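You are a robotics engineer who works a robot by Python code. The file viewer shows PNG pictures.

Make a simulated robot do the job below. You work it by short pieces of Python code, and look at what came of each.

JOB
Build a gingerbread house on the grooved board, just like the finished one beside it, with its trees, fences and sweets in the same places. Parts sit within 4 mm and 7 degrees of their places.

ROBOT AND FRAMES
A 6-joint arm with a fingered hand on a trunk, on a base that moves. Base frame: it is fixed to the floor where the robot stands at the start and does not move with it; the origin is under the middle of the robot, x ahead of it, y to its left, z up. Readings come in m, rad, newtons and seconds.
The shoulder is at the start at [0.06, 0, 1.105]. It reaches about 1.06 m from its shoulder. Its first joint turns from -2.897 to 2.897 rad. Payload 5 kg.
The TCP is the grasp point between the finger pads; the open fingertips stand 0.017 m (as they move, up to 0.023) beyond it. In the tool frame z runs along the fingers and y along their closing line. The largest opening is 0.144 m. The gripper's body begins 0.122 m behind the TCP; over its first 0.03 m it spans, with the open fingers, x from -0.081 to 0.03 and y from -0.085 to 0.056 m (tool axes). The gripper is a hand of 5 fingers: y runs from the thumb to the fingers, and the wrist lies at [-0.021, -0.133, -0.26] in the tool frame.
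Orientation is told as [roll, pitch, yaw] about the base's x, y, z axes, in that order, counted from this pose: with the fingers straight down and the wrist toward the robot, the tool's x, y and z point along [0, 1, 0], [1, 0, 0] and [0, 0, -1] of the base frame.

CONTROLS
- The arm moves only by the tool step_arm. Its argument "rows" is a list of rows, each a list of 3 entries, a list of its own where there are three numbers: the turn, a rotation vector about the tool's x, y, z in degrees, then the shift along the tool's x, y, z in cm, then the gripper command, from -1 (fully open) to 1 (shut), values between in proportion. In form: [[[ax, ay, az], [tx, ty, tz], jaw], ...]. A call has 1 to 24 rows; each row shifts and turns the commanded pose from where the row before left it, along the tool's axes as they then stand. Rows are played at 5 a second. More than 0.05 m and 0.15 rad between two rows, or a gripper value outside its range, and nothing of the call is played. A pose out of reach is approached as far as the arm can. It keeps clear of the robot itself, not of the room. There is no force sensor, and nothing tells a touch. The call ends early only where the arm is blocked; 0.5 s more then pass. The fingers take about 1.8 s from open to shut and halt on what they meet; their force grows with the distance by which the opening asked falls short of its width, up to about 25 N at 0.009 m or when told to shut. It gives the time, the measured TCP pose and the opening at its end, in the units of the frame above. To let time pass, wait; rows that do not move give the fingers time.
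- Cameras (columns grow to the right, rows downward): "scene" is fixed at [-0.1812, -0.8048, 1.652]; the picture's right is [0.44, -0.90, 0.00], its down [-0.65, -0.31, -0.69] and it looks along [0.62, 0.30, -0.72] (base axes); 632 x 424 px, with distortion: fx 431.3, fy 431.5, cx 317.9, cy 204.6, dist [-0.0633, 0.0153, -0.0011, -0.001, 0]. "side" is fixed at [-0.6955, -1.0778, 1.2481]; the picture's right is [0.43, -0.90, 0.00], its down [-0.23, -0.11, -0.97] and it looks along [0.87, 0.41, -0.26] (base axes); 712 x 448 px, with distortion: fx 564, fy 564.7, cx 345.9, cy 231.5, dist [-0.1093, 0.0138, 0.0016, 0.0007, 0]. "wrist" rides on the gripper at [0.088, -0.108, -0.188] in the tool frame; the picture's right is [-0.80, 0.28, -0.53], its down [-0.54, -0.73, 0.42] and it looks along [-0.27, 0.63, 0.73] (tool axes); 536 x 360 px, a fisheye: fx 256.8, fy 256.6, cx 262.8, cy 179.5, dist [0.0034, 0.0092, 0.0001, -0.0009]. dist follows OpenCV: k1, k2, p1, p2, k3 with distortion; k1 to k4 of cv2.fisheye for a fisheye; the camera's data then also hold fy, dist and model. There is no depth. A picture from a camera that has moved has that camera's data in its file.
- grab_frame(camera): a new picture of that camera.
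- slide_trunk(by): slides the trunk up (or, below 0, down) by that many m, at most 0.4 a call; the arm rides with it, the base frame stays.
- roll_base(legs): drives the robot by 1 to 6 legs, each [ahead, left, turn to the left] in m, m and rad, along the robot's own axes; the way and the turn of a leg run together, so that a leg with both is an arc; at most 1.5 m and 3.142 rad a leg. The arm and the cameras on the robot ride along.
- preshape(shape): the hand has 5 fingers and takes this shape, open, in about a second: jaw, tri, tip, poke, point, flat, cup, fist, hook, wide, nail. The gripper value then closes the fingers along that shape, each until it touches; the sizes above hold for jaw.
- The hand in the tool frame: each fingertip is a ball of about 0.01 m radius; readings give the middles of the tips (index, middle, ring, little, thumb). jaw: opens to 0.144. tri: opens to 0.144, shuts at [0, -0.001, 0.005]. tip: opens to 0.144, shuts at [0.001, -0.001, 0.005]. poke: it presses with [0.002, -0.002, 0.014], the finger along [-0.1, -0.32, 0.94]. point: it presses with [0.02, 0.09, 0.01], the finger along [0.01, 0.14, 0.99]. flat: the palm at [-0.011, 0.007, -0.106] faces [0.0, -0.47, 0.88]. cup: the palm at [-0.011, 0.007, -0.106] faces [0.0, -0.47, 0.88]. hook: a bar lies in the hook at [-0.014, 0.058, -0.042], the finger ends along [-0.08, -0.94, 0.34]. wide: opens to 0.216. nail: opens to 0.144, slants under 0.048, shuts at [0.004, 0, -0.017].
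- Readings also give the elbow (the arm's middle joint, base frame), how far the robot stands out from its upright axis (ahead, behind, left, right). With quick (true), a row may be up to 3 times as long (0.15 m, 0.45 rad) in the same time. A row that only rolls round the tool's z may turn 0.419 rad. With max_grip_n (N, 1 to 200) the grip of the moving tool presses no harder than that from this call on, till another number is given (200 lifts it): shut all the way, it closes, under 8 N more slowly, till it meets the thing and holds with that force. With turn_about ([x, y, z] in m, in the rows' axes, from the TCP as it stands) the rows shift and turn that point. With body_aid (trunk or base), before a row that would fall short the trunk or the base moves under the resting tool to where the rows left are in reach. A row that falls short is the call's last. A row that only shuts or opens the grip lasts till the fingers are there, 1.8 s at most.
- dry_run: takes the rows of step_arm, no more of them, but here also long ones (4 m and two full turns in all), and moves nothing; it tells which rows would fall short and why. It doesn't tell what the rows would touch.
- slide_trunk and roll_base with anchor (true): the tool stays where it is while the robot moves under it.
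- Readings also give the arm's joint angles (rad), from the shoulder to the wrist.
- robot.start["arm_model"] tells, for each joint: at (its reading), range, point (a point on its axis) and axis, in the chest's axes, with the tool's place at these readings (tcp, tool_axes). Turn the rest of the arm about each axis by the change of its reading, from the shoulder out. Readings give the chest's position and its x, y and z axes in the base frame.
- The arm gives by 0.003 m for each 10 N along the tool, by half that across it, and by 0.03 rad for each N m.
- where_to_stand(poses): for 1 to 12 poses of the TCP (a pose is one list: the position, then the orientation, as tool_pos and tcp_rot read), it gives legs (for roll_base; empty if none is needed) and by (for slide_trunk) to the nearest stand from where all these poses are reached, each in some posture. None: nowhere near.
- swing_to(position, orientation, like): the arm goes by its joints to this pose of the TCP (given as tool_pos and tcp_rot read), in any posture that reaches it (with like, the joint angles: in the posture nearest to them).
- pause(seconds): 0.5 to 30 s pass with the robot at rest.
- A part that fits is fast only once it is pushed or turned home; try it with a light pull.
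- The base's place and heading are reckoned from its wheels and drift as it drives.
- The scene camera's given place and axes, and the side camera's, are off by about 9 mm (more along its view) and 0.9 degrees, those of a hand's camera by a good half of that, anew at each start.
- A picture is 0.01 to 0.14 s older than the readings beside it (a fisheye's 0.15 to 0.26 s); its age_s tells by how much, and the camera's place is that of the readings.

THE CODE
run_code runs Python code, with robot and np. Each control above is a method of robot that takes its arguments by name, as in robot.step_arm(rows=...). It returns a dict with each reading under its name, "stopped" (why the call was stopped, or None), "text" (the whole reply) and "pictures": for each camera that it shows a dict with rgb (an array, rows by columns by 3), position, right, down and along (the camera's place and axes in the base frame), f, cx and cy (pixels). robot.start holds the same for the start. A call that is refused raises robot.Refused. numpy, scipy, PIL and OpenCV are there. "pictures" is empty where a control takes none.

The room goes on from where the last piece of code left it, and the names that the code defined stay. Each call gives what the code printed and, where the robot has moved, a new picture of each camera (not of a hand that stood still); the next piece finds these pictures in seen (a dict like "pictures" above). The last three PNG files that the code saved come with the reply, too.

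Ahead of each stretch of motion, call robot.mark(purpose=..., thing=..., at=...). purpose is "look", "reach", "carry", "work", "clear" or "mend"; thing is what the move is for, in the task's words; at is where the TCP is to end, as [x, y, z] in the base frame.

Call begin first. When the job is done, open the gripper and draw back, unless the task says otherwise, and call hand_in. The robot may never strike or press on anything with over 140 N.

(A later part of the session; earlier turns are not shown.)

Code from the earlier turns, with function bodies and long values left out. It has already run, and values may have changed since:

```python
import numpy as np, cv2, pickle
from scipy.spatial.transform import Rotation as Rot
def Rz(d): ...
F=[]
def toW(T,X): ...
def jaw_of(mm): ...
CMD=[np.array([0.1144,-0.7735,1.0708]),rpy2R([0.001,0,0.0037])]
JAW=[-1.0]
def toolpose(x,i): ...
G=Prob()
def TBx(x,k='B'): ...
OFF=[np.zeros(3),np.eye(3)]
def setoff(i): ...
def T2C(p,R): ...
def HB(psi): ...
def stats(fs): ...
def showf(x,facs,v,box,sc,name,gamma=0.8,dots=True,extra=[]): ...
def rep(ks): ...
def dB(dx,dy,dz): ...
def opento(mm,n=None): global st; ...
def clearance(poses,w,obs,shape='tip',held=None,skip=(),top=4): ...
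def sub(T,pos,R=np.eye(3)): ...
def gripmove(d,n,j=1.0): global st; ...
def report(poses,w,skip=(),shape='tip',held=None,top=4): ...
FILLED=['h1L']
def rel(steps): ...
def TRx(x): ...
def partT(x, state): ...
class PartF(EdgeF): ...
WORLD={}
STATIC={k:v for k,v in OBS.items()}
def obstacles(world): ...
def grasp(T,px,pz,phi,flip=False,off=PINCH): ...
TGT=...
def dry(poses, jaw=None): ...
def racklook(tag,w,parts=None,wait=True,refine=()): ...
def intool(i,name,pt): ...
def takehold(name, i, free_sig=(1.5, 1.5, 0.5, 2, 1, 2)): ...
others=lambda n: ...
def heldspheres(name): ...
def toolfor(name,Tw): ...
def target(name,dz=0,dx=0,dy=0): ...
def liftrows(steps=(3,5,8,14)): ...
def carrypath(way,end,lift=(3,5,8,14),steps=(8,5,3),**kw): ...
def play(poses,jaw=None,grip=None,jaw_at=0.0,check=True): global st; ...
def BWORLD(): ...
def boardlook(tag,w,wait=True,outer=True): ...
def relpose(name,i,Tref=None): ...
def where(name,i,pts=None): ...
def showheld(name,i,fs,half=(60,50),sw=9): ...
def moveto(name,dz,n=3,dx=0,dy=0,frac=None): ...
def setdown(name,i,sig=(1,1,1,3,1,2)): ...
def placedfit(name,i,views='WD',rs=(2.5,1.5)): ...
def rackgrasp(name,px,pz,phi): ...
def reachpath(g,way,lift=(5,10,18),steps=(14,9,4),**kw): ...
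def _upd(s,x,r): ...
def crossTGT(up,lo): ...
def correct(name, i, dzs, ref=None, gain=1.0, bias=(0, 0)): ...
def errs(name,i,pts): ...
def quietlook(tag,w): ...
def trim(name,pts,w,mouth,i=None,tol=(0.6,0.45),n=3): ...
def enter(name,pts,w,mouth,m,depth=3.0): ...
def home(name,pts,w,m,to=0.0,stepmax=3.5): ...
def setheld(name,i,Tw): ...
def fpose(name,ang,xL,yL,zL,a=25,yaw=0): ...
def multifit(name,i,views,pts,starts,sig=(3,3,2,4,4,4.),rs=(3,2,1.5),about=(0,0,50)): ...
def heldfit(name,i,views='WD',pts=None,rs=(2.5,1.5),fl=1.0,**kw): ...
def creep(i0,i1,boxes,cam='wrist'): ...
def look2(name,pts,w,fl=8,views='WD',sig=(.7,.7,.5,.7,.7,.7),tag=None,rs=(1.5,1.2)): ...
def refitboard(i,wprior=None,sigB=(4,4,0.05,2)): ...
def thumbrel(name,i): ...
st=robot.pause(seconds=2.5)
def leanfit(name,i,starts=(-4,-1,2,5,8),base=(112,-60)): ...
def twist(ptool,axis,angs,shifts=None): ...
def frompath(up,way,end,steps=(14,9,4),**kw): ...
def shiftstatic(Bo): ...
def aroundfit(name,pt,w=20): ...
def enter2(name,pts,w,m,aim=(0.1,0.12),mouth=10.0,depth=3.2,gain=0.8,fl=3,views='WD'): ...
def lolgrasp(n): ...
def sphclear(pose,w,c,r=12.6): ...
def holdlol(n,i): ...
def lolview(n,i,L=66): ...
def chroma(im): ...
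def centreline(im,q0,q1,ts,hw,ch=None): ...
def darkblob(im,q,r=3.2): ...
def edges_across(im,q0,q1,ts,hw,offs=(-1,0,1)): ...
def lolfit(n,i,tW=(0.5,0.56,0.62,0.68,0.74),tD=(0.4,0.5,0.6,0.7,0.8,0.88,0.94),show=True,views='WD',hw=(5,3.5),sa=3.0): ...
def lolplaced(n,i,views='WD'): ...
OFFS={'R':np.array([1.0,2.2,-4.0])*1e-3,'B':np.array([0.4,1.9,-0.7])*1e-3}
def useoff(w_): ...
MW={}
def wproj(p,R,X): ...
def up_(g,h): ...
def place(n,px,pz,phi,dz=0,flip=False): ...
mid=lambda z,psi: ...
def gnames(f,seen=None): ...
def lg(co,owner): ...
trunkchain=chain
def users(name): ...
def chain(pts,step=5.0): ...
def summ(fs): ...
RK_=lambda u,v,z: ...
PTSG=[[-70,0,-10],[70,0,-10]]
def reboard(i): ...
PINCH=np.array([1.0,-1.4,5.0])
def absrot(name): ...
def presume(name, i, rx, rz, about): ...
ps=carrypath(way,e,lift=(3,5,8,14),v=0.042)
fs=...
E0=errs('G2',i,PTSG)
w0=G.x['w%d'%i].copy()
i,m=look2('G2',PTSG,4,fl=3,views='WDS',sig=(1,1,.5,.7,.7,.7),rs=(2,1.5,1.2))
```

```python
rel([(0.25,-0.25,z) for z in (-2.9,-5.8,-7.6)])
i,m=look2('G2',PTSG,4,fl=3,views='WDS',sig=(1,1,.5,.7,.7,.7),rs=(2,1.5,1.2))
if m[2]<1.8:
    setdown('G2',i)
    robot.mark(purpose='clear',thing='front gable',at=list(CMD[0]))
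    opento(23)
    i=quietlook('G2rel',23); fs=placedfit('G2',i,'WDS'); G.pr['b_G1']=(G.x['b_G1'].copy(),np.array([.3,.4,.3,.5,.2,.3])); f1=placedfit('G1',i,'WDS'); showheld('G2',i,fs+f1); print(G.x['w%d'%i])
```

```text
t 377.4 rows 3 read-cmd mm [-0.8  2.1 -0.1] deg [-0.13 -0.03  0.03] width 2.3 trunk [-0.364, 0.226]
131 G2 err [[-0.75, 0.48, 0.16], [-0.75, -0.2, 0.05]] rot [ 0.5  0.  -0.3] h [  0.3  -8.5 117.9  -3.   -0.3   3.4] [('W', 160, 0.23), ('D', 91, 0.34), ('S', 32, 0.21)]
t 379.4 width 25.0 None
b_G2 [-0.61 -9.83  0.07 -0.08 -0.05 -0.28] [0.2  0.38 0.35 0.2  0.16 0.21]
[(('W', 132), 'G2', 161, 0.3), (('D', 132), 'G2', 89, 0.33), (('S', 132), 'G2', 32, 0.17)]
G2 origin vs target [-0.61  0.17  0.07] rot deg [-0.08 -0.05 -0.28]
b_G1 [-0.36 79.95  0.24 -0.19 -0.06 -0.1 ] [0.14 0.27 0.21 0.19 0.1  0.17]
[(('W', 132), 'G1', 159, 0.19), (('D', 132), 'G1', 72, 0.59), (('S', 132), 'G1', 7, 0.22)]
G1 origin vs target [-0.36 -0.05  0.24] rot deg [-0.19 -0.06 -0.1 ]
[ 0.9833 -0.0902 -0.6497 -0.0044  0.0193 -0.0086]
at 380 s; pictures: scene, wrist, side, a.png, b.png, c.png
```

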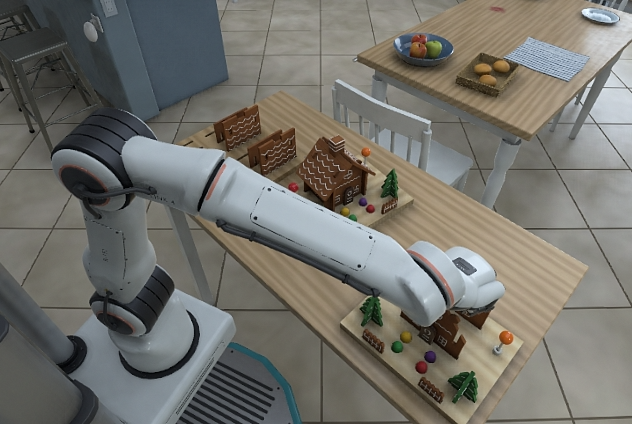

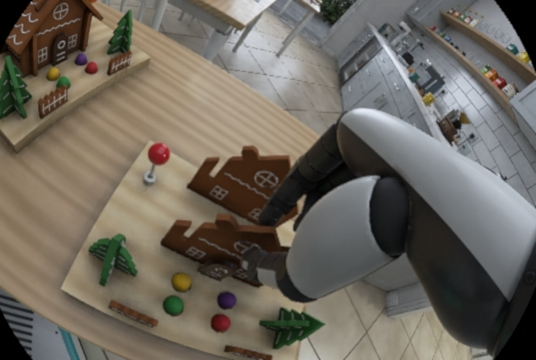

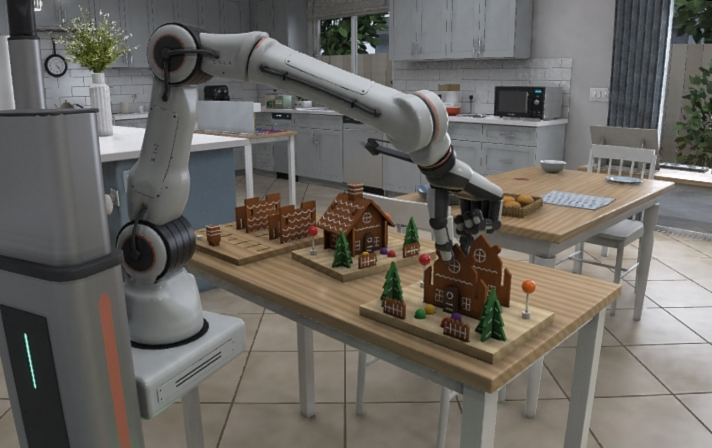

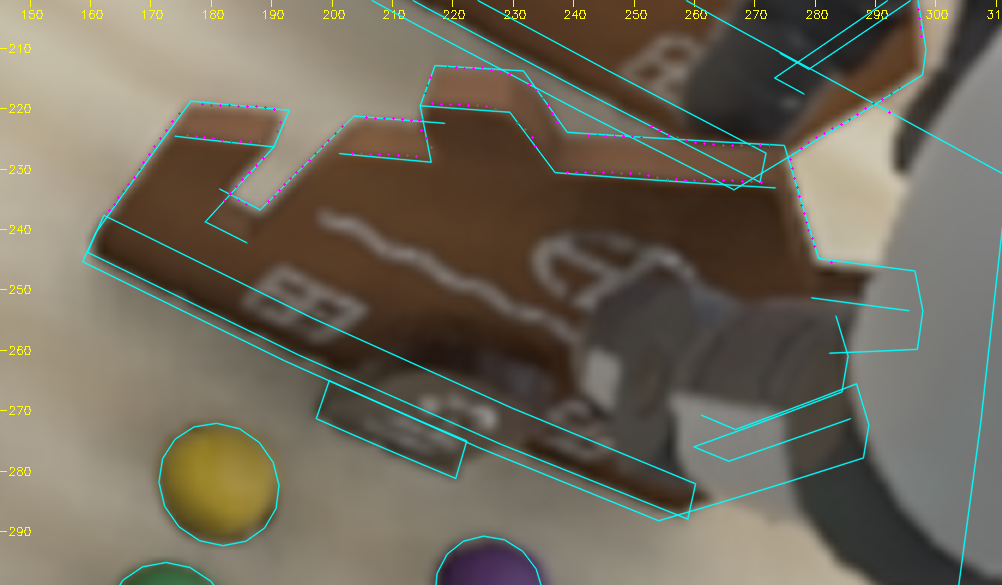

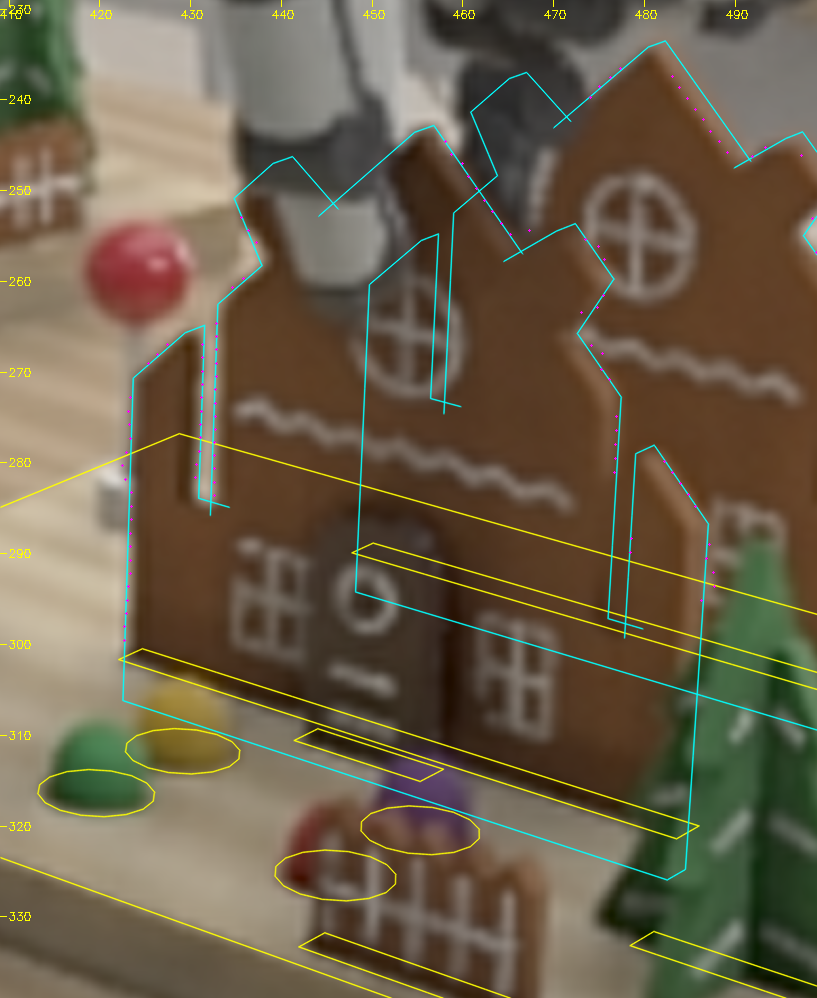

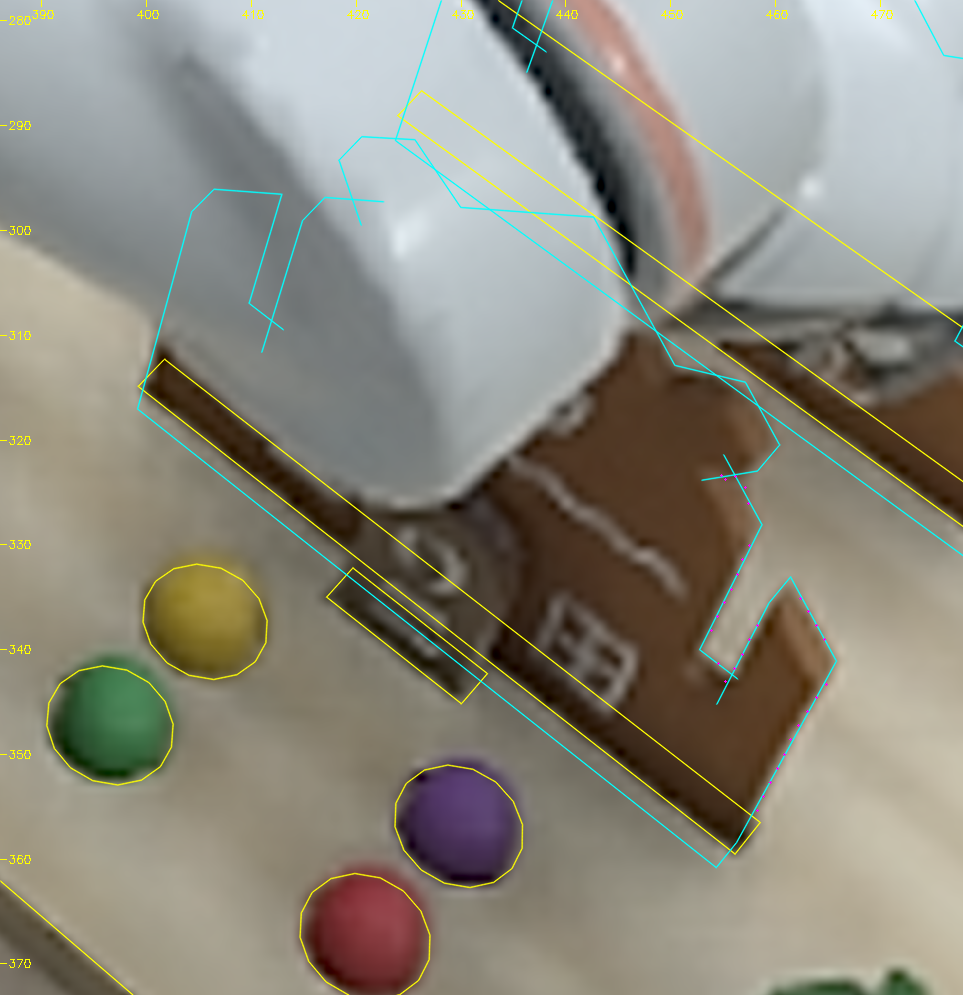

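```python
OBS=obstacles(WORLD)
def cl(pose,w,skip=(),top=2,O=None): return [(c[0],c[1],str(c[2])) for c in clearance([pose],w,O or OBS,'tip',None,skip,top)]
def graspx(T,px,pz,phi,flip=False,lean=0):
    p,R=grasp(T,px,pz,phi,flip=flip,off=PINCH); c=toW(T,[px,0,pz]); Rr=Rot.from_rotvec(R[:,0]*np.radians(lean)).as_matrix(); return c+Rr@(p-c),Rr@R
for n in ('W1','W2'):
  Tr=(partT(G.x,WORLD[n][1])[0],TRx(G.x)[1])
  for px in (0,-8):
    for phi in (0,6,12):
        print(n,px,phi,'rack',cl(graspx(Tr,px,67,phi),17,(n,),1),'lean4',cl(graspx(Tr,px,67,phi,lean=-4),17,(n,),1),'| put',cl(graspx(target(n),px,67,phi,lean=-3.5),14,(n,),2),'dz8',cl(graspx(target(n,8),px,67,phi,lean=-3.5),14,(n,),1))
# the other way round at the house
for n in ('W1','W2'):
    Tq=sub(target(n),[0,0,0],Rz(180)); gq=graspx(Tq,0,67,0); print(n,'psi+90',cl(gq,14,(n,),2),trunkchain([up_(gq,90),gq],0))
p,R=toolpose(G.x,131); print('tool in board axes',np.round(TBx(G.x)[1].T@R,3)); print(np.round(TBx(G.x)[1].T@graspx(target('G2'),0,113,0,lean=-3.5)[1],3))
```

```text
W1 0 0 rack [(4.7, 'R1', 'thumb')] lean4 [(1.6, 'R1', 'thumb')] | put [(-4.1, 'G2', 'ring'), (23.0, 'lolR', 'thumb')] dz8 [(1.8, 'G2', 'ring')]
W1 0 6 rack [(1.2, 'R1', 'thumb')] lean4 [(-2.1, 'R1', 'thumb')] | put [(2.7, 'G2', 'ring'), (18.8, 'G1', 'index')] dz8 [(8.0, 'G2', 'ring')]
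W1 0 12 rack [(-1.2, 'R1', 'thumb')] lean4 [(-5.2, 'R1', 'thumb')] | put [(9.7, 'G2', 'ring'), (11.5, 'G1', 'index')] dz8 [(13.8, 'G1', 'index')]
W1 -8 0 rack [(0.2, 'R1', 'thumb')] lean4 [(-3.9, 'R1', 'thumb')] | put [(3.1, 'G2', 'ring'), (17.9, 'G1', 'index')] dz8 [(6.8, 'G2', 'ring')]
W1 -8 6 rack [(-0.8, 'R1', 'thumb')] lean4 [(-5.3, 'R1', 'thumb')] | put [(9.2, 'G2', 'little'), (11.1, 'G1', 'index')] dz8 [(12.8, 'G1', 'index')]
W1 -8 12 rack [(-1.3, 'R1', 'thumb')] lean4 [(-5.7, 'R1', 'thumb')] | put [(4.2, 'G1', 'index'), (14.5, 'G2', 'little')] dz8 [(6.5, 'G1', 'index')]
W2 0 0 rack [(2.8, 'R2', 'thumb')] lean4 [(-0.0, 'R2', 'thumb')] | put [(7.5, 'G2', 'ring'), (23.0, 'G1', 'thumb')] dz8 [(13.0, 'G2', 'ring')]
W2 0 6 rack [(-0.7, 'R2', 'thumb')] lean4 [(-4.1, 'R2', 'thumb')] | put [(12.6, 'G2', 'ring'), (15.1, 'G1', 'thumb')] dz8 [(17.3, 'G1', 'thumb')]
W2 0 12 rack [(-2.9, 'R2', 'thumb')] lean4 [(-7.2, 'R2', 'thumb')] | put [(6.8, 'G1', 'thumb'), (18.3, 'G2', 'ring')] dz8 [(10.0, 'G1', 'thumb')]
W2 -8 0 rack [(-1.6, 'R2', 'thumb')] lean4 [(-5.8, 'R2', 'thumb')] | put [(10.6, 'G2', 'little'), (15.3, 'G1', 'thumb')] dz8 [(16.1, 'G2', 'ring')]
W2 -8 6 rack [(-2.4, 'R2', 'thumb')] lean4 [(-6.9, 'R2', 'thumb')] | put [(7.4, 'G1', 'thumb'), (15.2, 'G2', 'little')] dz8 [(9.6, 'G1', 'thumb')]
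W2 -8 12 rack [(-3.0, 'R2', 'thumb')] lean4 [(-7.4, 'R2', 'thumb')] | put [(-0.4, 'G1', 'thumb'), (20.3, 'G2', 'little')] dz8 [(2.5, 'G1', 'thumb')]
W1 psi+90 [(9.3, 'G1', 'ring'), (22.8, 'G2', 'thumb')] {'err': np.float64(0.1166), 'smin': np.float64(0.038), 'maxstep': np.float64(0.2), 'q': array([ 1.15,  0.72,  0.  ,  1.05, -0.43,  2.34, -3.  ])}
W2 psi+90 [(-3.9, 'G1', 'ring'), (24.1, 'lolO', 'thumb')] {'err': np.float64(0.3353), 'smin': np.float64(0.002), 'maxstep': np.float64(0.4), 'q': array([ 1.24,  1.1 ,  0.  ,  0.36, -1.01,  2.86, -3.  ])}
tool in board axes [[-0.997  0.074 -0.006]
 [ 0.073  0.995  0.068]
 [ 0.011  0.067 -0.998]]
[[-1.    -0.     0.   ]
 [ 0.     0.998  0.061]
 [-0.     0.061 -0.998]]
at 380 s; pictures: none, as the robot has not moved
```

```python
def rackT(n): return (partT(G.x,WORLD[n][1])[0],TRx(G.x)[1])
for px,phi,lean in ((0,7,7),(-2,7,7),(0,9,8),(-3,5,7)):
    print(px,phi,lean,cl(graspx(rackT('W1'),px,67,phi,lean=lean),18,('W1',),2),cl(graspx(target('W1'),px,67,phi,lean=-3),14,('W1',),2))
gW=graspx(rackT('W1'),-1,67,8,lean=7.5)
OFF[0]=np.array([0.0,0.5,-1.5])*1e-3; OFF[1]=np.eye(3)
hv=T2C(gW[0]+[0,0,0.028],gW[1])
up=[(CMD[0]+dB(0,0,5),CMD[1]),(CMD[0]+dB(0,0,19),CMD[1]),(CMD[0]+dB(0,0,42),CMD[1])]
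way=[(CMD[0]+[0.012,0.03,0.075],HB(3)),(np.array([0.44,-0.63,1.045]),HB(25)),(np.array([0.55,-0.40,1.06]),HB(55)),(hv[0]+[-0.012,-0.02,0.09],gW[1]@Rz(4))]
ps=frompath(up,way,hv,steps=(20,10,4)); report(ps[:6],23,top=3); report(ps,18,skip=('G2',),top=5); dry(ps)
```

```text
0 7 7 [(7.2, 'R1', 'thumb'), (44.5, 'rack', 'index')] [(3.9, 'G2', 'ring'), (17.4, 'G1', 'index')]
-2 7 7 [(6.6, 'R1', 'thumb'), (44.5, 'rack', 'index')] [(5.6, 'G2', 'ring'), (15.5, 'G1', 'index')]
0 9 8 [(7.6, 'R1', 'thumb'), (44.2, 'rack', 'index')] [(6.2, 'G2', 'ring'), (15.0, 'G1', 'index')]
-3 5 7 [(6.9, 'R1', 'thumb'), (44.5, 'rack', 'index')] [(4.2, 'G2', 'ring'), (16.9, 'G1', 'index')]
6 rows err 0.0 smin 0.112 step 0.09 q [ 1.23  0.03  0.    1.69  0.23  1.36 -1.64] [(6.9, 'G2', 'thumb', 0), (41.9, 'G1', 'index', 0), (47.7, 'door', 'thumb', 0)]
27 rows err 0.0 smin 0.09 step 0.11 q [-0.23  0.48  0.    1.34  0.13  1.13 -1.54] [(13.2, 'W1', 'index', 80), (17.6, 'R1', 'thumb', 80), (43.7, 'G1', 'index', 0), (47.6, 'door', 'thumb', 0), (68.5, 'mchim', 'index', 38)]
every row is in reach
at 380 s; pictures: scene, wrist, side
```

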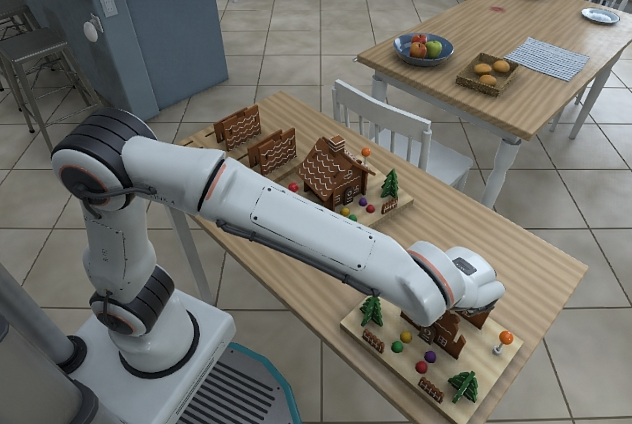

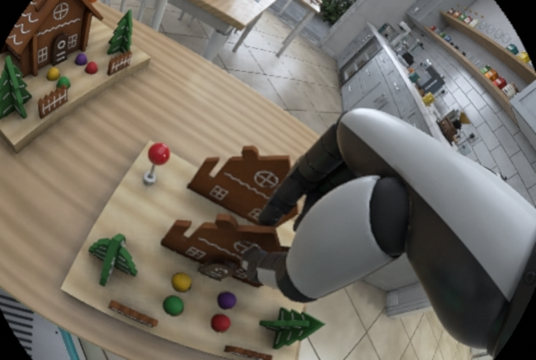

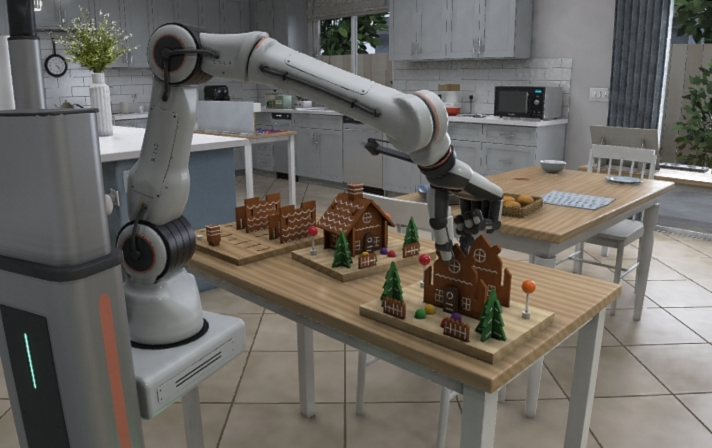

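```python
robot.mark(purpose='reach',thing='left wall',at=list(gW[0]))
play(ps,jaw=jaw_of(18),jaw_at=0.3)
i=racklook('overW1',18)
k='r_W1'; G.pr[k]=(G.x[k].copy(),np.array([1,1,0.5,1,.5,.5]))
fs=[PartF(('W',i),'W1',WORLD)]; G.solve(fs,free=[k],rs=(2.5,1.5)); rep([k]); stats(fs); stats(F[i]['facs'])
showf(G.x,F[i]['facs']+fs,('W',i),(130,170,400,360),4.2,'a.png',gamma=0.7)
print(np.round(np.array(st['fingertips'])*1e3,1).tolist())
```

```text
t 386.9 rows 27 read-cmd mm [-0.9  2.7 -2.7] deg [-0.13  0.04 -0.16] width 17.4 trunk [-0.364, 0.226]
w133 [ 0.4  -0.59 -0.73 -0.16  0.15 -0.04] [0.25 0.09 0.33 0.1  0.1  0.06]
true-cmd [-0.6   1.82 -3.51] [-0.37  0.18 -0.25]
r_W1 [231.   251.95  -9.38   0.49   0.06  -0.13] [0.47 0.62 0.49 0.46 0.37 0.27]
[(('W', 133), 'W1', 98, 0.13)]
[(('W', 133), 'W2', 3, 0.36), (('W', 133), 'R1', 162, 0.41), (('W', 133), 'W1', 98, 0.14), (('W', 133), 'rack', 74, 0.24)]
[[1.7, 17.7, 6.0], [-12.4, -5.2, -66.9], [-35.2, -9.9, -79.0], [-50.9, -12.1, -87.7], [-0.1, -20.4, 3.3]]
at 387 s; pictures: scene, wrist, side, a.png
```

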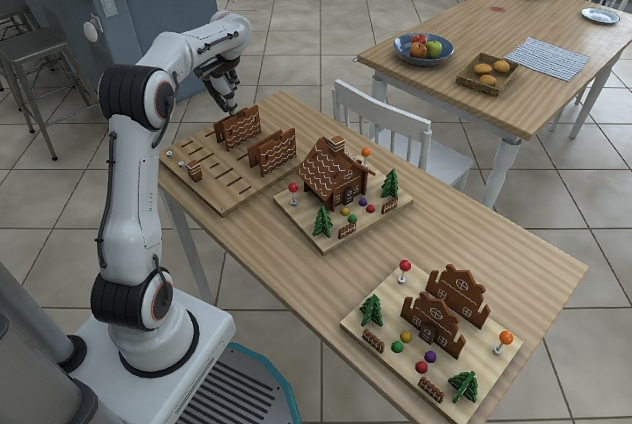

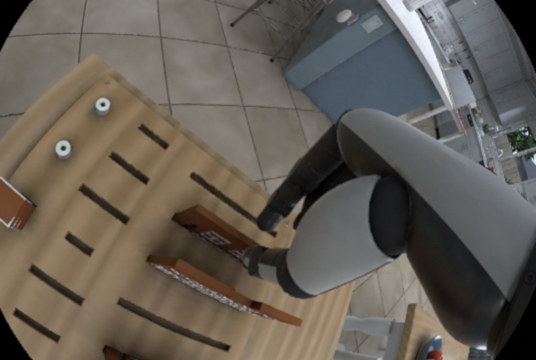

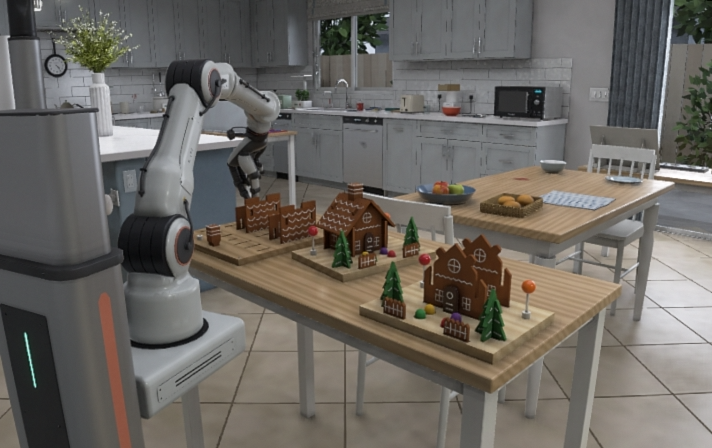

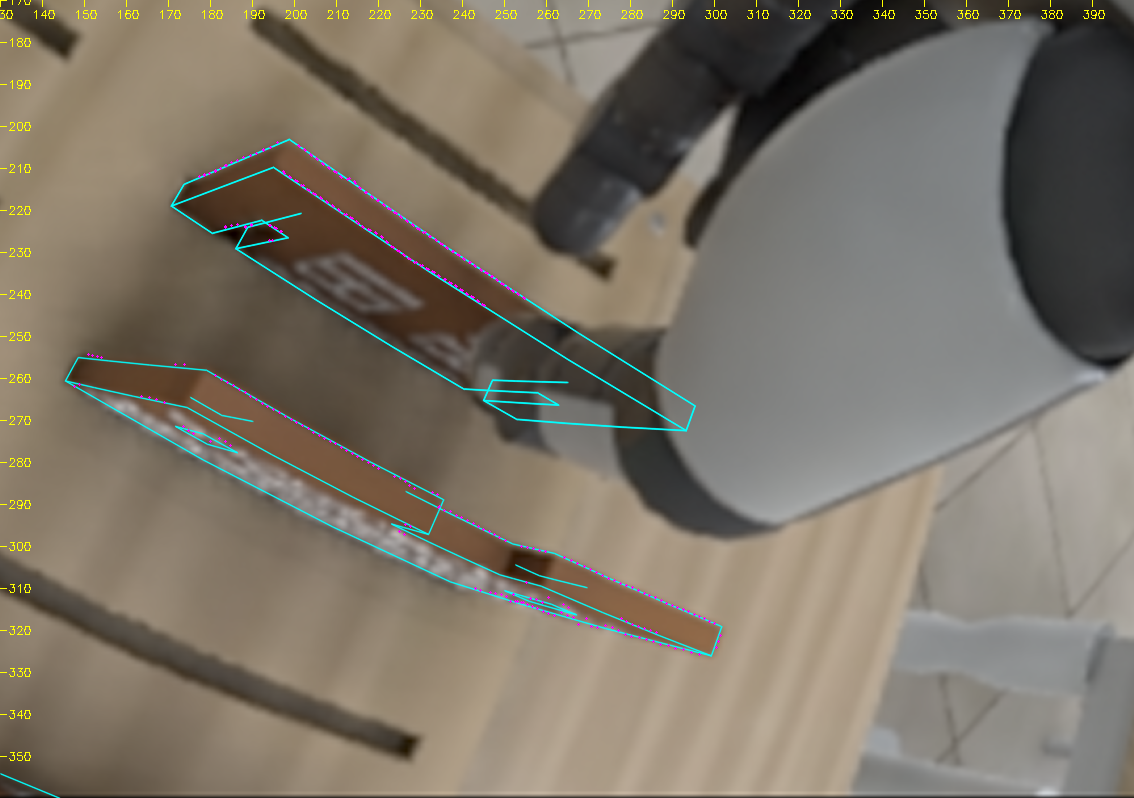

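```python
OBS=obstacles(WORLD)
gW=graspx(rackT('W1'),-1,67,8,lean=7.5); e=T2C(*gW)
dd=e[0]-CMD[0]; print(np.round(dd*1e3,1))
ps=[(CMD[0]+dd*[1,1,f],e[1]) for f in (0.22,0.56,0.86,1.0)]; report(ps,18,top=3)
play(ps)
i=racklook('aroundW1',18); stats(F[i]['facs']); e=intool(i,'W1',[-1,0,67])-PINCH; print(np.round(e,2))
showf(G.x,F[i]['facs'],('W',i),(130,170,400,360),4.2,'a.png',gamma=0.7)
```

```text
[  0.4  -1.1 -26. ]
4 rows err 0.0 smin 0.095 step 0.03 q [-0.22  0.49  0.    1.39  0.18  1.07 -1.56] [(4.8, 'W1', 'thumb', 8), (6.9, 'R1', 'thumb', 11), (47.9, 'rack', 'index', 11)]
t 388.5 rows 4 read-cmd mm [ 1.4  2.4 -4.6] deg [-0.03  0.17  0.03] width 17.4 trunk [-0.364, 0.226]
w134 [-1.22 -0.95  0.33 -0.08  0.21 -0.07] [0.18 0.06 0.24 0.09 0.09 0.06]
true-cmd [-0.83  2.06 -3.57] [0.02 0.27 0.02]
[(('W', 134), 'R1', 183, 0.46), (('W', 134), 'W1', 128, 0.25), (('W', 134), 'rack', 77, 0.2)]
[-0.37 -0.75  0.08]
at 389 s; pictures: scene, wrist, side, a.png
```

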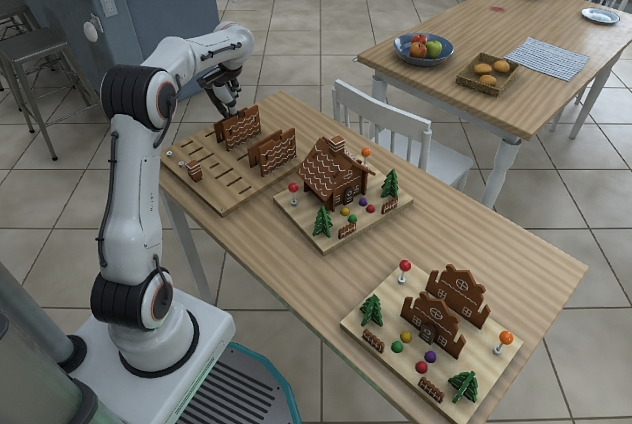

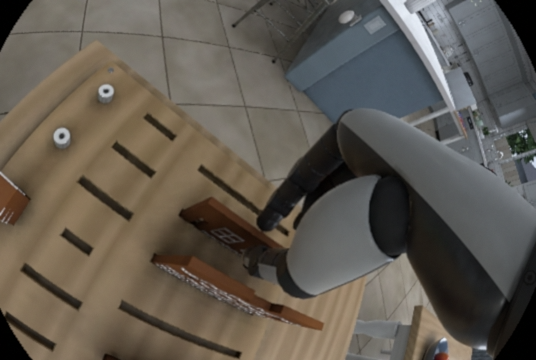

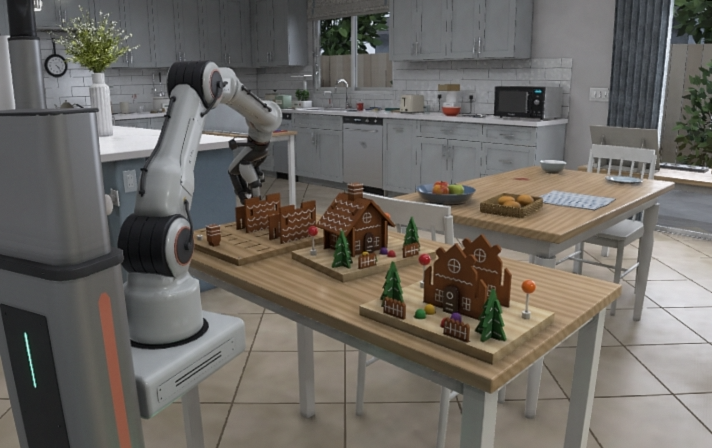

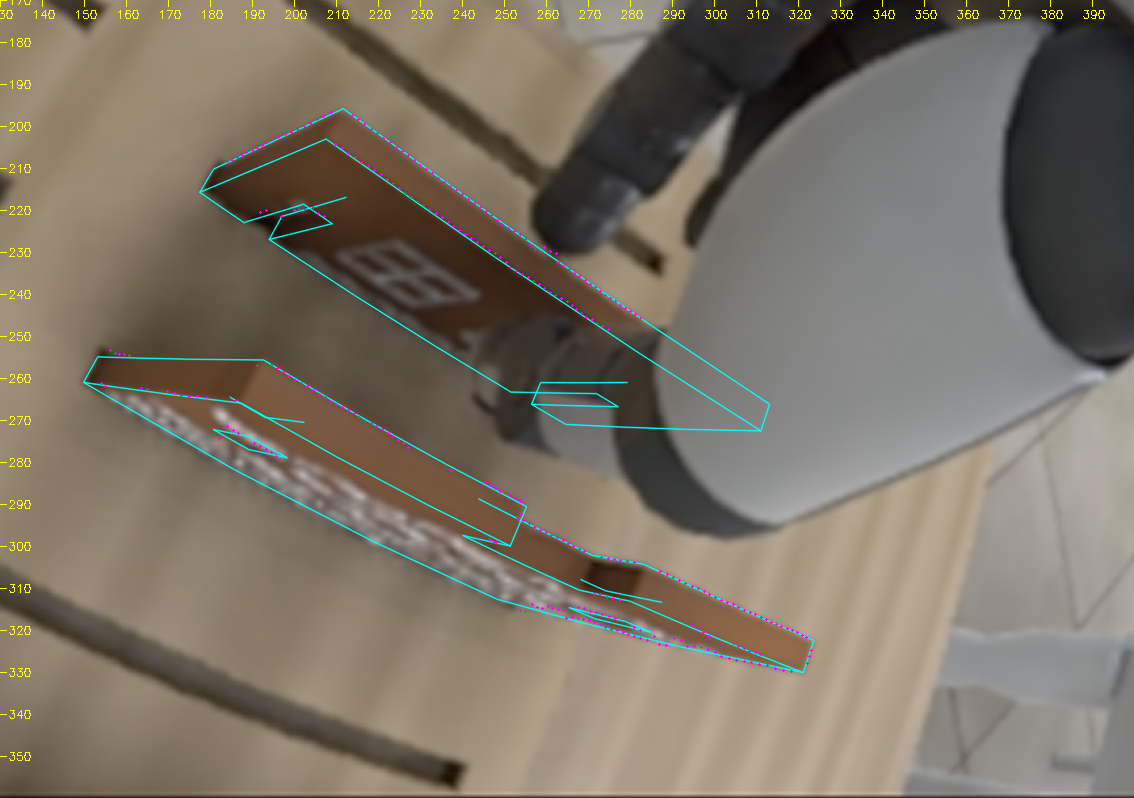

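```python
import inspect
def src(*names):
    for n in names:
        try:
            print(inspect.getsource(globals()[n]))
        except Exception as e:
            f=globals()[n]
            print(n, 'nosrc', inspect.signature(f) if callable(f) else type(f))
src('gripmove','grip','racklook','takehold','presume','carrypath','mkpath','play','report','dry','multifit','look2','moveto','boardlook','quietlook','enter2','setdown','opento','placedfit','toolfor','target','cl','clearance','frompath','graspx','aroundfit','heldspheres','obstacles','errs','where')
```

```text
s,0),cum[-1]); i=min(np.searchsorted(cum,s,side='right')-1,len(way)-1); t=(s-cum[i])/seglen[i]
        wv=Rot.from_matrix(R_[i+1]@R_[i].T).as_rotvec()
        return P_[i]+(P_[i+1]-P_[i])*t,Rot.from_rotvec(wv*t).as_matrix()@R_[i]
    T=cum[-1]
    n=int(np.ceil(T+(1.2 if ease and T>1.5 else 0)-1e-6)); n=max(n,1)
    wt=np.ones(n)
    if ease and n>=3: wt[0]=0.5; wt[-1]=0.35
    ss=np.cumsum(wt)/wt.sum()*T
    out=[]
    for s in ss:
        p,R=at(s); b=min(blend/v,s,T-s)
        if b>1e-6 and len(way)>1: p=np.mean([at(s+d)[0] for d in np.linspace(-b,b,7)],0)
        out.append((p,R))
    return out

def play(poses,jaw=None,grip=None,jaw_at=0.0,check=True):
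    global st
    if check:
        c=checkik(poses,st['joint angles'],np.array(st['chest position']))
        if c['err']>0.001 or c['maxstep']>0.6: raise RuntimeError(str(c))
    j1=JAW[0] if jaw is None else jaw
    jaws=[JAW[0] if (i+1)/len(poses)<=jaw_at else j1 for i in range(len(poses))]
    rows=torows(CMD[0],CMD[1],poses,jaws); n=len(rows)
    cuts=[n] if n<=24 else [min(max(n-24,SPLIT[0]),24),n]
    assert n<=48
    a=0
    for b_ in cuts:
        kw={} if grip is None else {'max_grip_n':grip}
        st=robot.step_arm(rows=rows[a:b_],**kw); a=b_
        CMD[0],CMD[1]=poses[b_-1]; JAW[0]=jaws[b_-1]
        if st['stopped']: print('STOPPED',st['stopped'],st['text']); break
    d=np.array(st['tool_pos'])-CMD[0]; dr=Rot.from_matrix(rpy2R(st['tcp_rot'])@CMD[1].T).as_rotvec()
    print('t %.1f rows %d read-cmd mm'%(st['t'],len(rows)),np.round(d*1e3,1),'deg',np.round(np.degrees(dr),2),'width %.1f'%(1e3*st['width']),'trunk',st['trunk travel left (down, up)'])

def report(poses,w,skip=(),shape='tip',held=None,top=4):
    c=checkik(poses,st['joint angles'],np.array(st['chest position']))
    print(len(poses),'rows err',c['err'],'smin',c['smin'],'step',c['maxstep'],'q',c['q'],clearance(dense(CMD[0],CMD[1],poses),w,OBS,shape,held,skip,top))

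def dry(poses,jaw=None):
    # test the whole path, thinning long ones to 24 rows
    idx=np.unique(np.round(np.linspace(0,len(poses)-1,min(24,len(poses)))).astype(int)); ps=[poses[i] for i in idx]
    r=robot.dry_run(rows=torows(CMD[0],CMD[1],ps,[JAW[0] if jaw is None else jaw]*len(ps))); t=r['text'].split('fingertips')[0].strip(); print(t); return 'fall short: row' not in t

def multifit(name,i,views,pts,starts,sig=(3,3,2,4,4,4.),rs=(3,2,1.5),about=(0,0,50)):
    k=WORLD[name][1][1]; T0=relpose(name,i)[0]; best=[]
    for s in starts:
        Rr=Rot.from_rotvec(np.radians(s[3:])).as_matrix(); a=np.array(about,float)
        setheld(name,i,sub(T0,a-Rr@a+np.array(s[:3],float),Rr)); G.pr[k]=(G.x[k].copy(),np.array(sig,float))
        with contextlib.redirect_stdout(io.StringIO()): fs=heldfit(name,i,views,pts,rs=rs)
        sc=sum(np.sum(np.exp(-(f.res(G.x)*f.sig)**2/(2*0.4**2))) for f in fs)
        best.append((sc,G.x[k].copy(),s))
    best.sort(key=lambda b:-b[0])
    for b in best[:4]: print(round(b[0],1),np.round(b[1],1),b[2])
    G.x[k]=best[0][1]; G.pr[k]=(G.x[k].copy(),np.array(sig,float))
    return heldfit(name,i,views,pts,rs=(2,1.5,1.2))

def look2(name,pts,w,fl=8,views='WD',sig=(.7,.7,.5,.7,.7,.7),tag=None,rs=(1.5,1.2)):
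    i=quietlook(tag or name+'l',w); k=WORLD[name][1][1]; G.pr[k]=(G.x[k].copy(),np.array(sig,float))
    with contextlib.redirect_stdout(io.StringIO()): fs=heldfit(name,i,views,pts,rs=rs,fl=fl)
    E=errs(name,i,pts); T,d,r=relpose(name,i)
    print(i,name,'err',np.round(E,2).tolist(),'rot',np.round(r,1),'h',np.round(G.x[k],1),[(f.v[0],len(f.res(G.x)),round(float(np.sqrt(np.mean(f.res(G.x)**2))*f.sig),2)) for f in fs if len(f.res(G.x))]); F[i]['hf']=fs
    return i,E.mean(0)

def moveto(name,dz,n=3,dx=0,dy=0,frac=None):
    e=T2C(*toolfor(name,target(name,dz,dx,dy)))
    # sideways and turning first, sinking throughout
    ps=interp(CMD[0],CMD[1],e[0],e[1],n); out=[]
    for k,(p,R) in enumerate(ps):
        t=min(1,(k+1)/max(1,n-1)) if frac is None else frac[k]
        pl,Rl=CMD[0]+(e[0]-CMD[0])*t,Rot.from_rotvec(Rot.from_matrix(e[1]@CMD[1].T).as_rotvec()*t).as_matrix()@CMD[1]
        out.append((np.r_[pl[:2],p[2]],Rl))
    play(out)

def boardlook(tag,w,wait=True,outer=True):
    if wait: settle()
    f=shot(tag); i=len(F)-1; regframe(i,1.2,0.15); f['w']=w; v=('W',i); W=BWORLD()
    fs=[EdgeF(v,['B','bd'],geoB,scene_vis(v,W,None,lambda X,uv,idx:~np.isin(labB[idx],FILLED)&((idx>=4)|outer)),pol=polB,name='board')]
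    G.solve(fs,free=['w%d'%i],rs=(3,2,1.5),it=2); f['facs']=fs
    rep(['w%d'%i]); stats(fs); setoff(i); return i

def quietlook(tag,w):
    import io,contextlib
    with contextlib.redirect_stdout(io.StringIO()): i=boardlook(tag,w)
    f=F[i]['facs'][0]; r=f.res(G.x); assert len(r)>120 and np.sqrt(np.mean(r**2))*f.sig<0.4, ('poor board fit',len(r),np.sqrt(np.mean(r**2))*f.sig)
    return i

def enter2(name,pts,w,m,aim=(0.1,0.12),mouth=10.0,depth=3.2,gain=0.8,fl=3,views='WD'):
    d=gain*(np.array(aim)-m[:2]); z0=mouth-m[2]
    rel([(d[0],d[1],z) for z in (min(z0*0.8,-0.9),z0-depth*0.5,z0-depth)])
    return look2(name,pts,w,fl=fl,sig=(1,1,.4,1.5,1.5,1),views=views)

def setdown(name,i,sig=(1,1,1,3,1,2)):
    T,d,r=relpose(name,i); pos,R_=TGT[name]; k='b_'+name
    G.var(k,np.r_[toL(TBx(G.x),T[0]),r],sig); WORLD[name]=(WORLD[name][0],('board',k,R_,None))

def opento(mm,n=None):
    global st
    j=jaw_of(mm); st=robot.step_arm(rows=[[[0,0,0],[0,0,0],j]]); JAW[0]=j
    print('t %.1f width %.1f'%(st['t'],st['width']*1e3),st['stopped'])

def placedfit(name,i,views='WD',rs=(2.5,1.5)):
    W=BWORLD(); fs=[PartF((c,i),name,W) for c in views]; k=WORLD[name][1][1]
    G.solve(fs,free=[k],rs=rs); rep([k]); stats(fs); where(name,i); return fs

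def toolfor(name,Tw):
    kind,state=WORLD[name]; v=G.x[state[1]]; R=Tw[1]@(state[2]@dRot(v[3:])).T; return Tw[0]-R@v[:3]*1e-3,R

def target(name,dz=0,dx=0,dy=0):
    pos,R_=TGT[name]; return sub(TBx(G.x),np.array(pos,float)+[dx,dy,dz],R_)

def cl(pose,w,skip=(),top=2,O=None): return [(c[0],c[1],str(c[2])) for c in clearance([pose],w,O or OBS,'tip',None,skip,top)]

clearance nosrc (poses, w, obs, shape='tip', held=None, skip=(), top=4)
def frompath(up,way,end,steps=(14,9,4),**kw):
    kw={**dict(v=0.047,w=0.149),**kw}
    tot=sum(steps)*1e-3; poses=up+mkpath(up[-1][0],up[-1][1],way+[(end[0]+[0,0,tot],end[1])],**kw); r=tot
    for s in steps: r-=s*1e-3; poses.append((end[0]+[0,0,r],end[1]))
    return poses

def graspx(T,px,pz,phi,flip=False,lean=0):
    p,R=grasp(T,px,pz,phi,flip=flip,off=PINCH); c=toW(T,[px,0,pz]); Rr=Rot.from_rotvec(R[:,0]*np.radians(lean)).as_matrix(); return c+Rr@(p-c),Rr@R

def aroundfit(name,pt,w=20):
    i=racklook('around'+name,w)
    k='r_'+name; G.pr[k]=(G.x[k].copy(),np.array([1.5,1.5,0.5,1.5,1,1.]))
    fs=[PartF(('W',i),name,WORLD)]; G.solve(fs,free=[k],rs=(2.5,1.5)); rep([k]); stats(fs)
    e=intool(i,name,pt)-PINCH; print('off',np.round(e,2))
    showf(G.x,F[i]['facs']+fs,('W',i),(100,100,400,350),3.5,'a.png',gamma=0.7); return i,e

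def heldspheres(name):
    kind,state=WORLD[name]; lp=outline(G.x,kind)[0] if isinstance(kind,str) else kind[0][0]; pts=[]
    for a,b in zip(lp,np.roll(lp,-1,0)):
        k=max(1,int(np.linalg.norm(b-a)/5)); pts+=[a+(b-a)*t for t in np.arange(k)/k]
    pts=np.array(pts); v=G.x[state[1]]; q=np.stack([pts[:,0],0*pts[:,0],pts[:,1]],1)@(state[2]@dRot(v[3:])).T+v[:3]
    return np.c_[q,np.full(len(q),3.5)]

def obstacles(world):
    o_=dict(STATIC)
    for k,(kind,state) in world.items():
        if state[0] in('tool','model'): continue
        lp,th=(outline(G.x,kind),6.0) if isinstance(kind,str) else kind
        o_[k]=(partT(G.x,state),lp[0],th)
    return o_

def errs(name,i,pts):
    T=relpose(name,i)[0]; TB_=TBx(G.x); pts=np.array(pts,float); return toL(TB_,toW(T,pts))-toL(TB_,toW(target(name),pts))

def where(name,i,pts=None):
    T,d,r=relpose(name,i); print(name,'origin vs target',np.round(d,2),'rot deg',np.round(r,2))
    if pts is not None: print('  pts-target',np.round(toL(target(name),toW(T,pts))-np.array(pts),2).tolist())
at 389 s; pictures: none, as the robot has not moved
```

```python
for k,v in WORLD.items(): print(k, v[0] if isinstance(v[0],str) else 'custom', v[1][0], v[1][1] if isinstance(v[1][1],str) else '')
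print(list(STATIC.keys()))
for k,v in TGT.items(): print(k,np.round(v[0],2),np.round(np.degrees(Rot.from_matrix(v[1]).as_rotvec()),1))
print(CMD, OFF, OFFS, JAW)
print({k:st[k] for k in st if k not in('text','pictures')})
print([k for k in G.x if not k.startswith('w')])
print(MW.keys())
```

```text
T4 treeLo board b_T4
F2 fence board b_F2
T3 treeUp board b_T3
door door board b_door
T2 treeUp board b_T2
F1 fence board b_F1
T1 treeLo board b_T1
R2 roof rack r_R2
W2 wall rack r_W2
G2 gable board b_G2
R1 roof rack r_R1
W1 wall rack r_W1
G1 gable board b_G1
lolR custom board b_lolR
lolO custom board b_lolO
chim custom rack r_chim
mhouse custom model m_house
mlol custom model m_lol
gYel custom board b_gYel
gGrn custom board b_gGrn
gPur custom board b_gPur
gRed custom board b_gRed
['table', 'board', 'mboard', 'mhouse', 'mchim', 'mtree-1', 'mtreeX-1', 'mfence-1', 'mlol-1', 'sock-1', 'mtree1', 'mtreeX1', 'mfence1', 'mlol1', 'sock1', 'gGrn', 'gRed', 'gPur', 'gYel', 'chair', 'rack']
T4 [-112  -60    0] [0. 0. 0.]
T3 [-111.49  -60.23    0.  ] [ -0.1  -0.1 -90. ]
F2 [  70 -104    0] [0. 0. 0.]
T1 [112 -60   0] [0. 0. 0.]
T2 [111.36 -60.15   0.  ] [  0.2  -0.2 -89.9]
door [  0 -21   0] [0. 0. 0.]
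F1 [ -70 -104    0] [0. 0. 0.]
G2 [  0. -10.   0.] [0. 0. 0.]
G1 [ 0. 80.  0.] [0. 0. 0.]
W1 [-52.  35.   0.] [  0.   0. -90.]
W2 [52. 35.  0.] [  0.   0. -90.]
R1 [-79.9   35.    59.34] [-35.2  35.2 -84.9]
R2 [79.9  35.   59.34] [ 35.2 -35.2 -84.9]
lolO [120.   55.   62.5] [0. 0. 0.]
lolR [-120.    55.    62.5] [0. 0. 0.]
[array([ 0.7043, -0.0831,  0.8855]), array([[-0.9363,  0.3391,  0.0913],
       [ 0.3221,  0.9328, -0.1618],
       [-0.1401, -0.1221, -0.9826]])] [array([-0.0008,  0.0021, -0.0036]), array([[ 1.    , -0.0003,  0.0047],
       [ 0.0003,  1.    , -0.0003],
       [-0.0047,  0.0003,  1.    ]])] {'R': array([ 0.001 ,  0.0022, -0.004 ]), 'B': array([ 0.0004,  0.0019, -0.0007])} [0.7494780793319415]
{'stopped': None, 't': 389.0, 'tool_pos': [0.7056, -0.0807, 0.8814], 'tcp_rot': [-0.141, 0.122, 1.223], 'width': 0.0174, 'shape': 'tip', 'fingertips': [[0.0017, 0.0177, 0.006], [-0.0124, -0.0052, -0.0669], [-0.0352, -0.0099, -0.079], [-0.0509, -0.0121, -0.0877], [-0.0001, -0.0204, 0.0033]], 'joint angles': [-0.229, 0.496, 0.0, 1.391, 0.188, 1.059, -1.562], 'elbow': [0.2616, -0.2624, 1.2497], 'trunk travel left (down, up)': [-0.364, 0.226], 'robot x, y, heading': [0.0061, -0.3136, 0.006], 'stands out': [0.783, 0.319, 0.319, 0.319], 'chest position': [0.0067, -0.3084, 0.9546], 'chest axes': [[1.0, 0.0036, -0.0014], [-0.0036, 1.0, -0.0009], [0.0014, 0.0009, 1.0]]}
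['S', 'D', 'HE', 'B', 'bd', 'M', 'T', 'gd', 'gYel', 'gGrn', 'gRed', 'gPur', 'p_lolR', 'p_lolO', 'p_rFL', 'p_rFR', 'p_tabFL', 'p_T2tip', 'p_T3tip', 'p_roof2TR', 'p_roof2BL', 'p_roof2TL', 'p_G1tip', 'p_G1win', 'p_G2win', 'p_G2BL', 'p_G1BL', 'p_W2BL', 'p_W1BL', 'p_W2TR', 'p_W2TL', 'p_T4BL', 'p_T3BL', 'p_chim', 'p_mlolR', 'p_mBL', 'p_mFL', 'p_mFR', 'p_mTL', 'p_mTR', 'p_mchim', 'p_mEaveBL', 'p_mEaveFR', 'p_mRidgeF', 'p_mRidgeB', 'p_mPur', 'ti36', 'th36', 'h', 'K', 'hd', 'RK', 'rd', 's_tree', 's_fence', 's_door', 's_gable', 's_wall', 's_roof', 'th', 'r_T4', 'r_F2', 'r_T3', 'r_door', 'r_T2', 'r_F1', 'r_T1', 'r_R2', 'r_W2', 'r_G2', 'r_R1', 'r_W1', 'r_G1', 'r_lolR', 'r_lolO', 'r_chim', 'm_house', 'm_lol', 't_T4', 't_T3', 't_F2', 't_T1', 't_T2', 't_door', 't_F1', 't_G2', 't_G1', 't_W1', 't_W2', 't_R1', 't_R2', 'lol', 'm_mTlo', 'm_mTup', 'm_mFR', 'm_mFL', 'm_mdoor', 'h_T4', 'b_gYel', 'b_gGrn', 'b_gPur', 'b_gRed', 'b_T4', 'h_T3', 'b_T3', 'h_F2', 'b_F2', 'h_T1', 'b_T1', 'h_T2', 'b_T2', 'h_door', 'b_door', 'h_F1', 'b_F1', 'h_lolO', 'b_lolO', 'h_lolR', 'b_lolR', 'mm_G1', 'mm_G2', 'mm_W1', 'mm_W2', 'mm_R1', 'mm_R2', 'mm_door', 'mm_T4', 'mm_T3', 'mm_T1', 'mm_T2', 'mm_F1', 'mm_F2', 'h_G1', 'b_G1', 'h_G2', 'b_G2']
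dict_keys(['G1', 'G2', 'W1', 'W2', 'R1', 'R2', 'door', 'T4', 'T3', 'T1', 'T2', 'F1', 'F2'])
at 389 s; pictures: none, as the robot has not moved
```

```python
robot.mark(purpose='reach',thing='left wall',at=[float(x) for x in CMD[0]])
gripmove(np.zeros(3),16)
i=racklook('gripW1',4,others('W1'))
fs=takehold('W1',i)
showf(G.x,F[i]['facs']+fs,('W',i),(100,60,460,360),3,'a.png',gamma=0.7)
print(absrot('W1'))
```

```text
t 390.5 width 5.2 None tips [[2.4, 11.2, 4.6], [-11.6, -6.0, -74.8], [-0.2, -11.6, 4.3]] read-cmd [ 1.3  2.6 -4.3]
w135 [-1.32 -0.87  0.24 -0.    0.16 -0.08] [0.28 0.09 0.35 0.11 0.12 0.07]
true-cmd [-0.82  2.34 -3.75] [ 0.18  0.19 -0.02]
r_W1 [229.86 251.67  -9.46   1.58  -1.5    0.24] [0.67 0.93 0.5  0.67 0.53 0.59]
[(('W', 135), 'W1', 63, 0.4)]
h_W1 [ 9.8385  5.9029 70.8373] [8.54 6.3  0.36]
[8.5449 6.3019 0.3599]
at 391 s; pictures: scene, wrist, side, a.png
```

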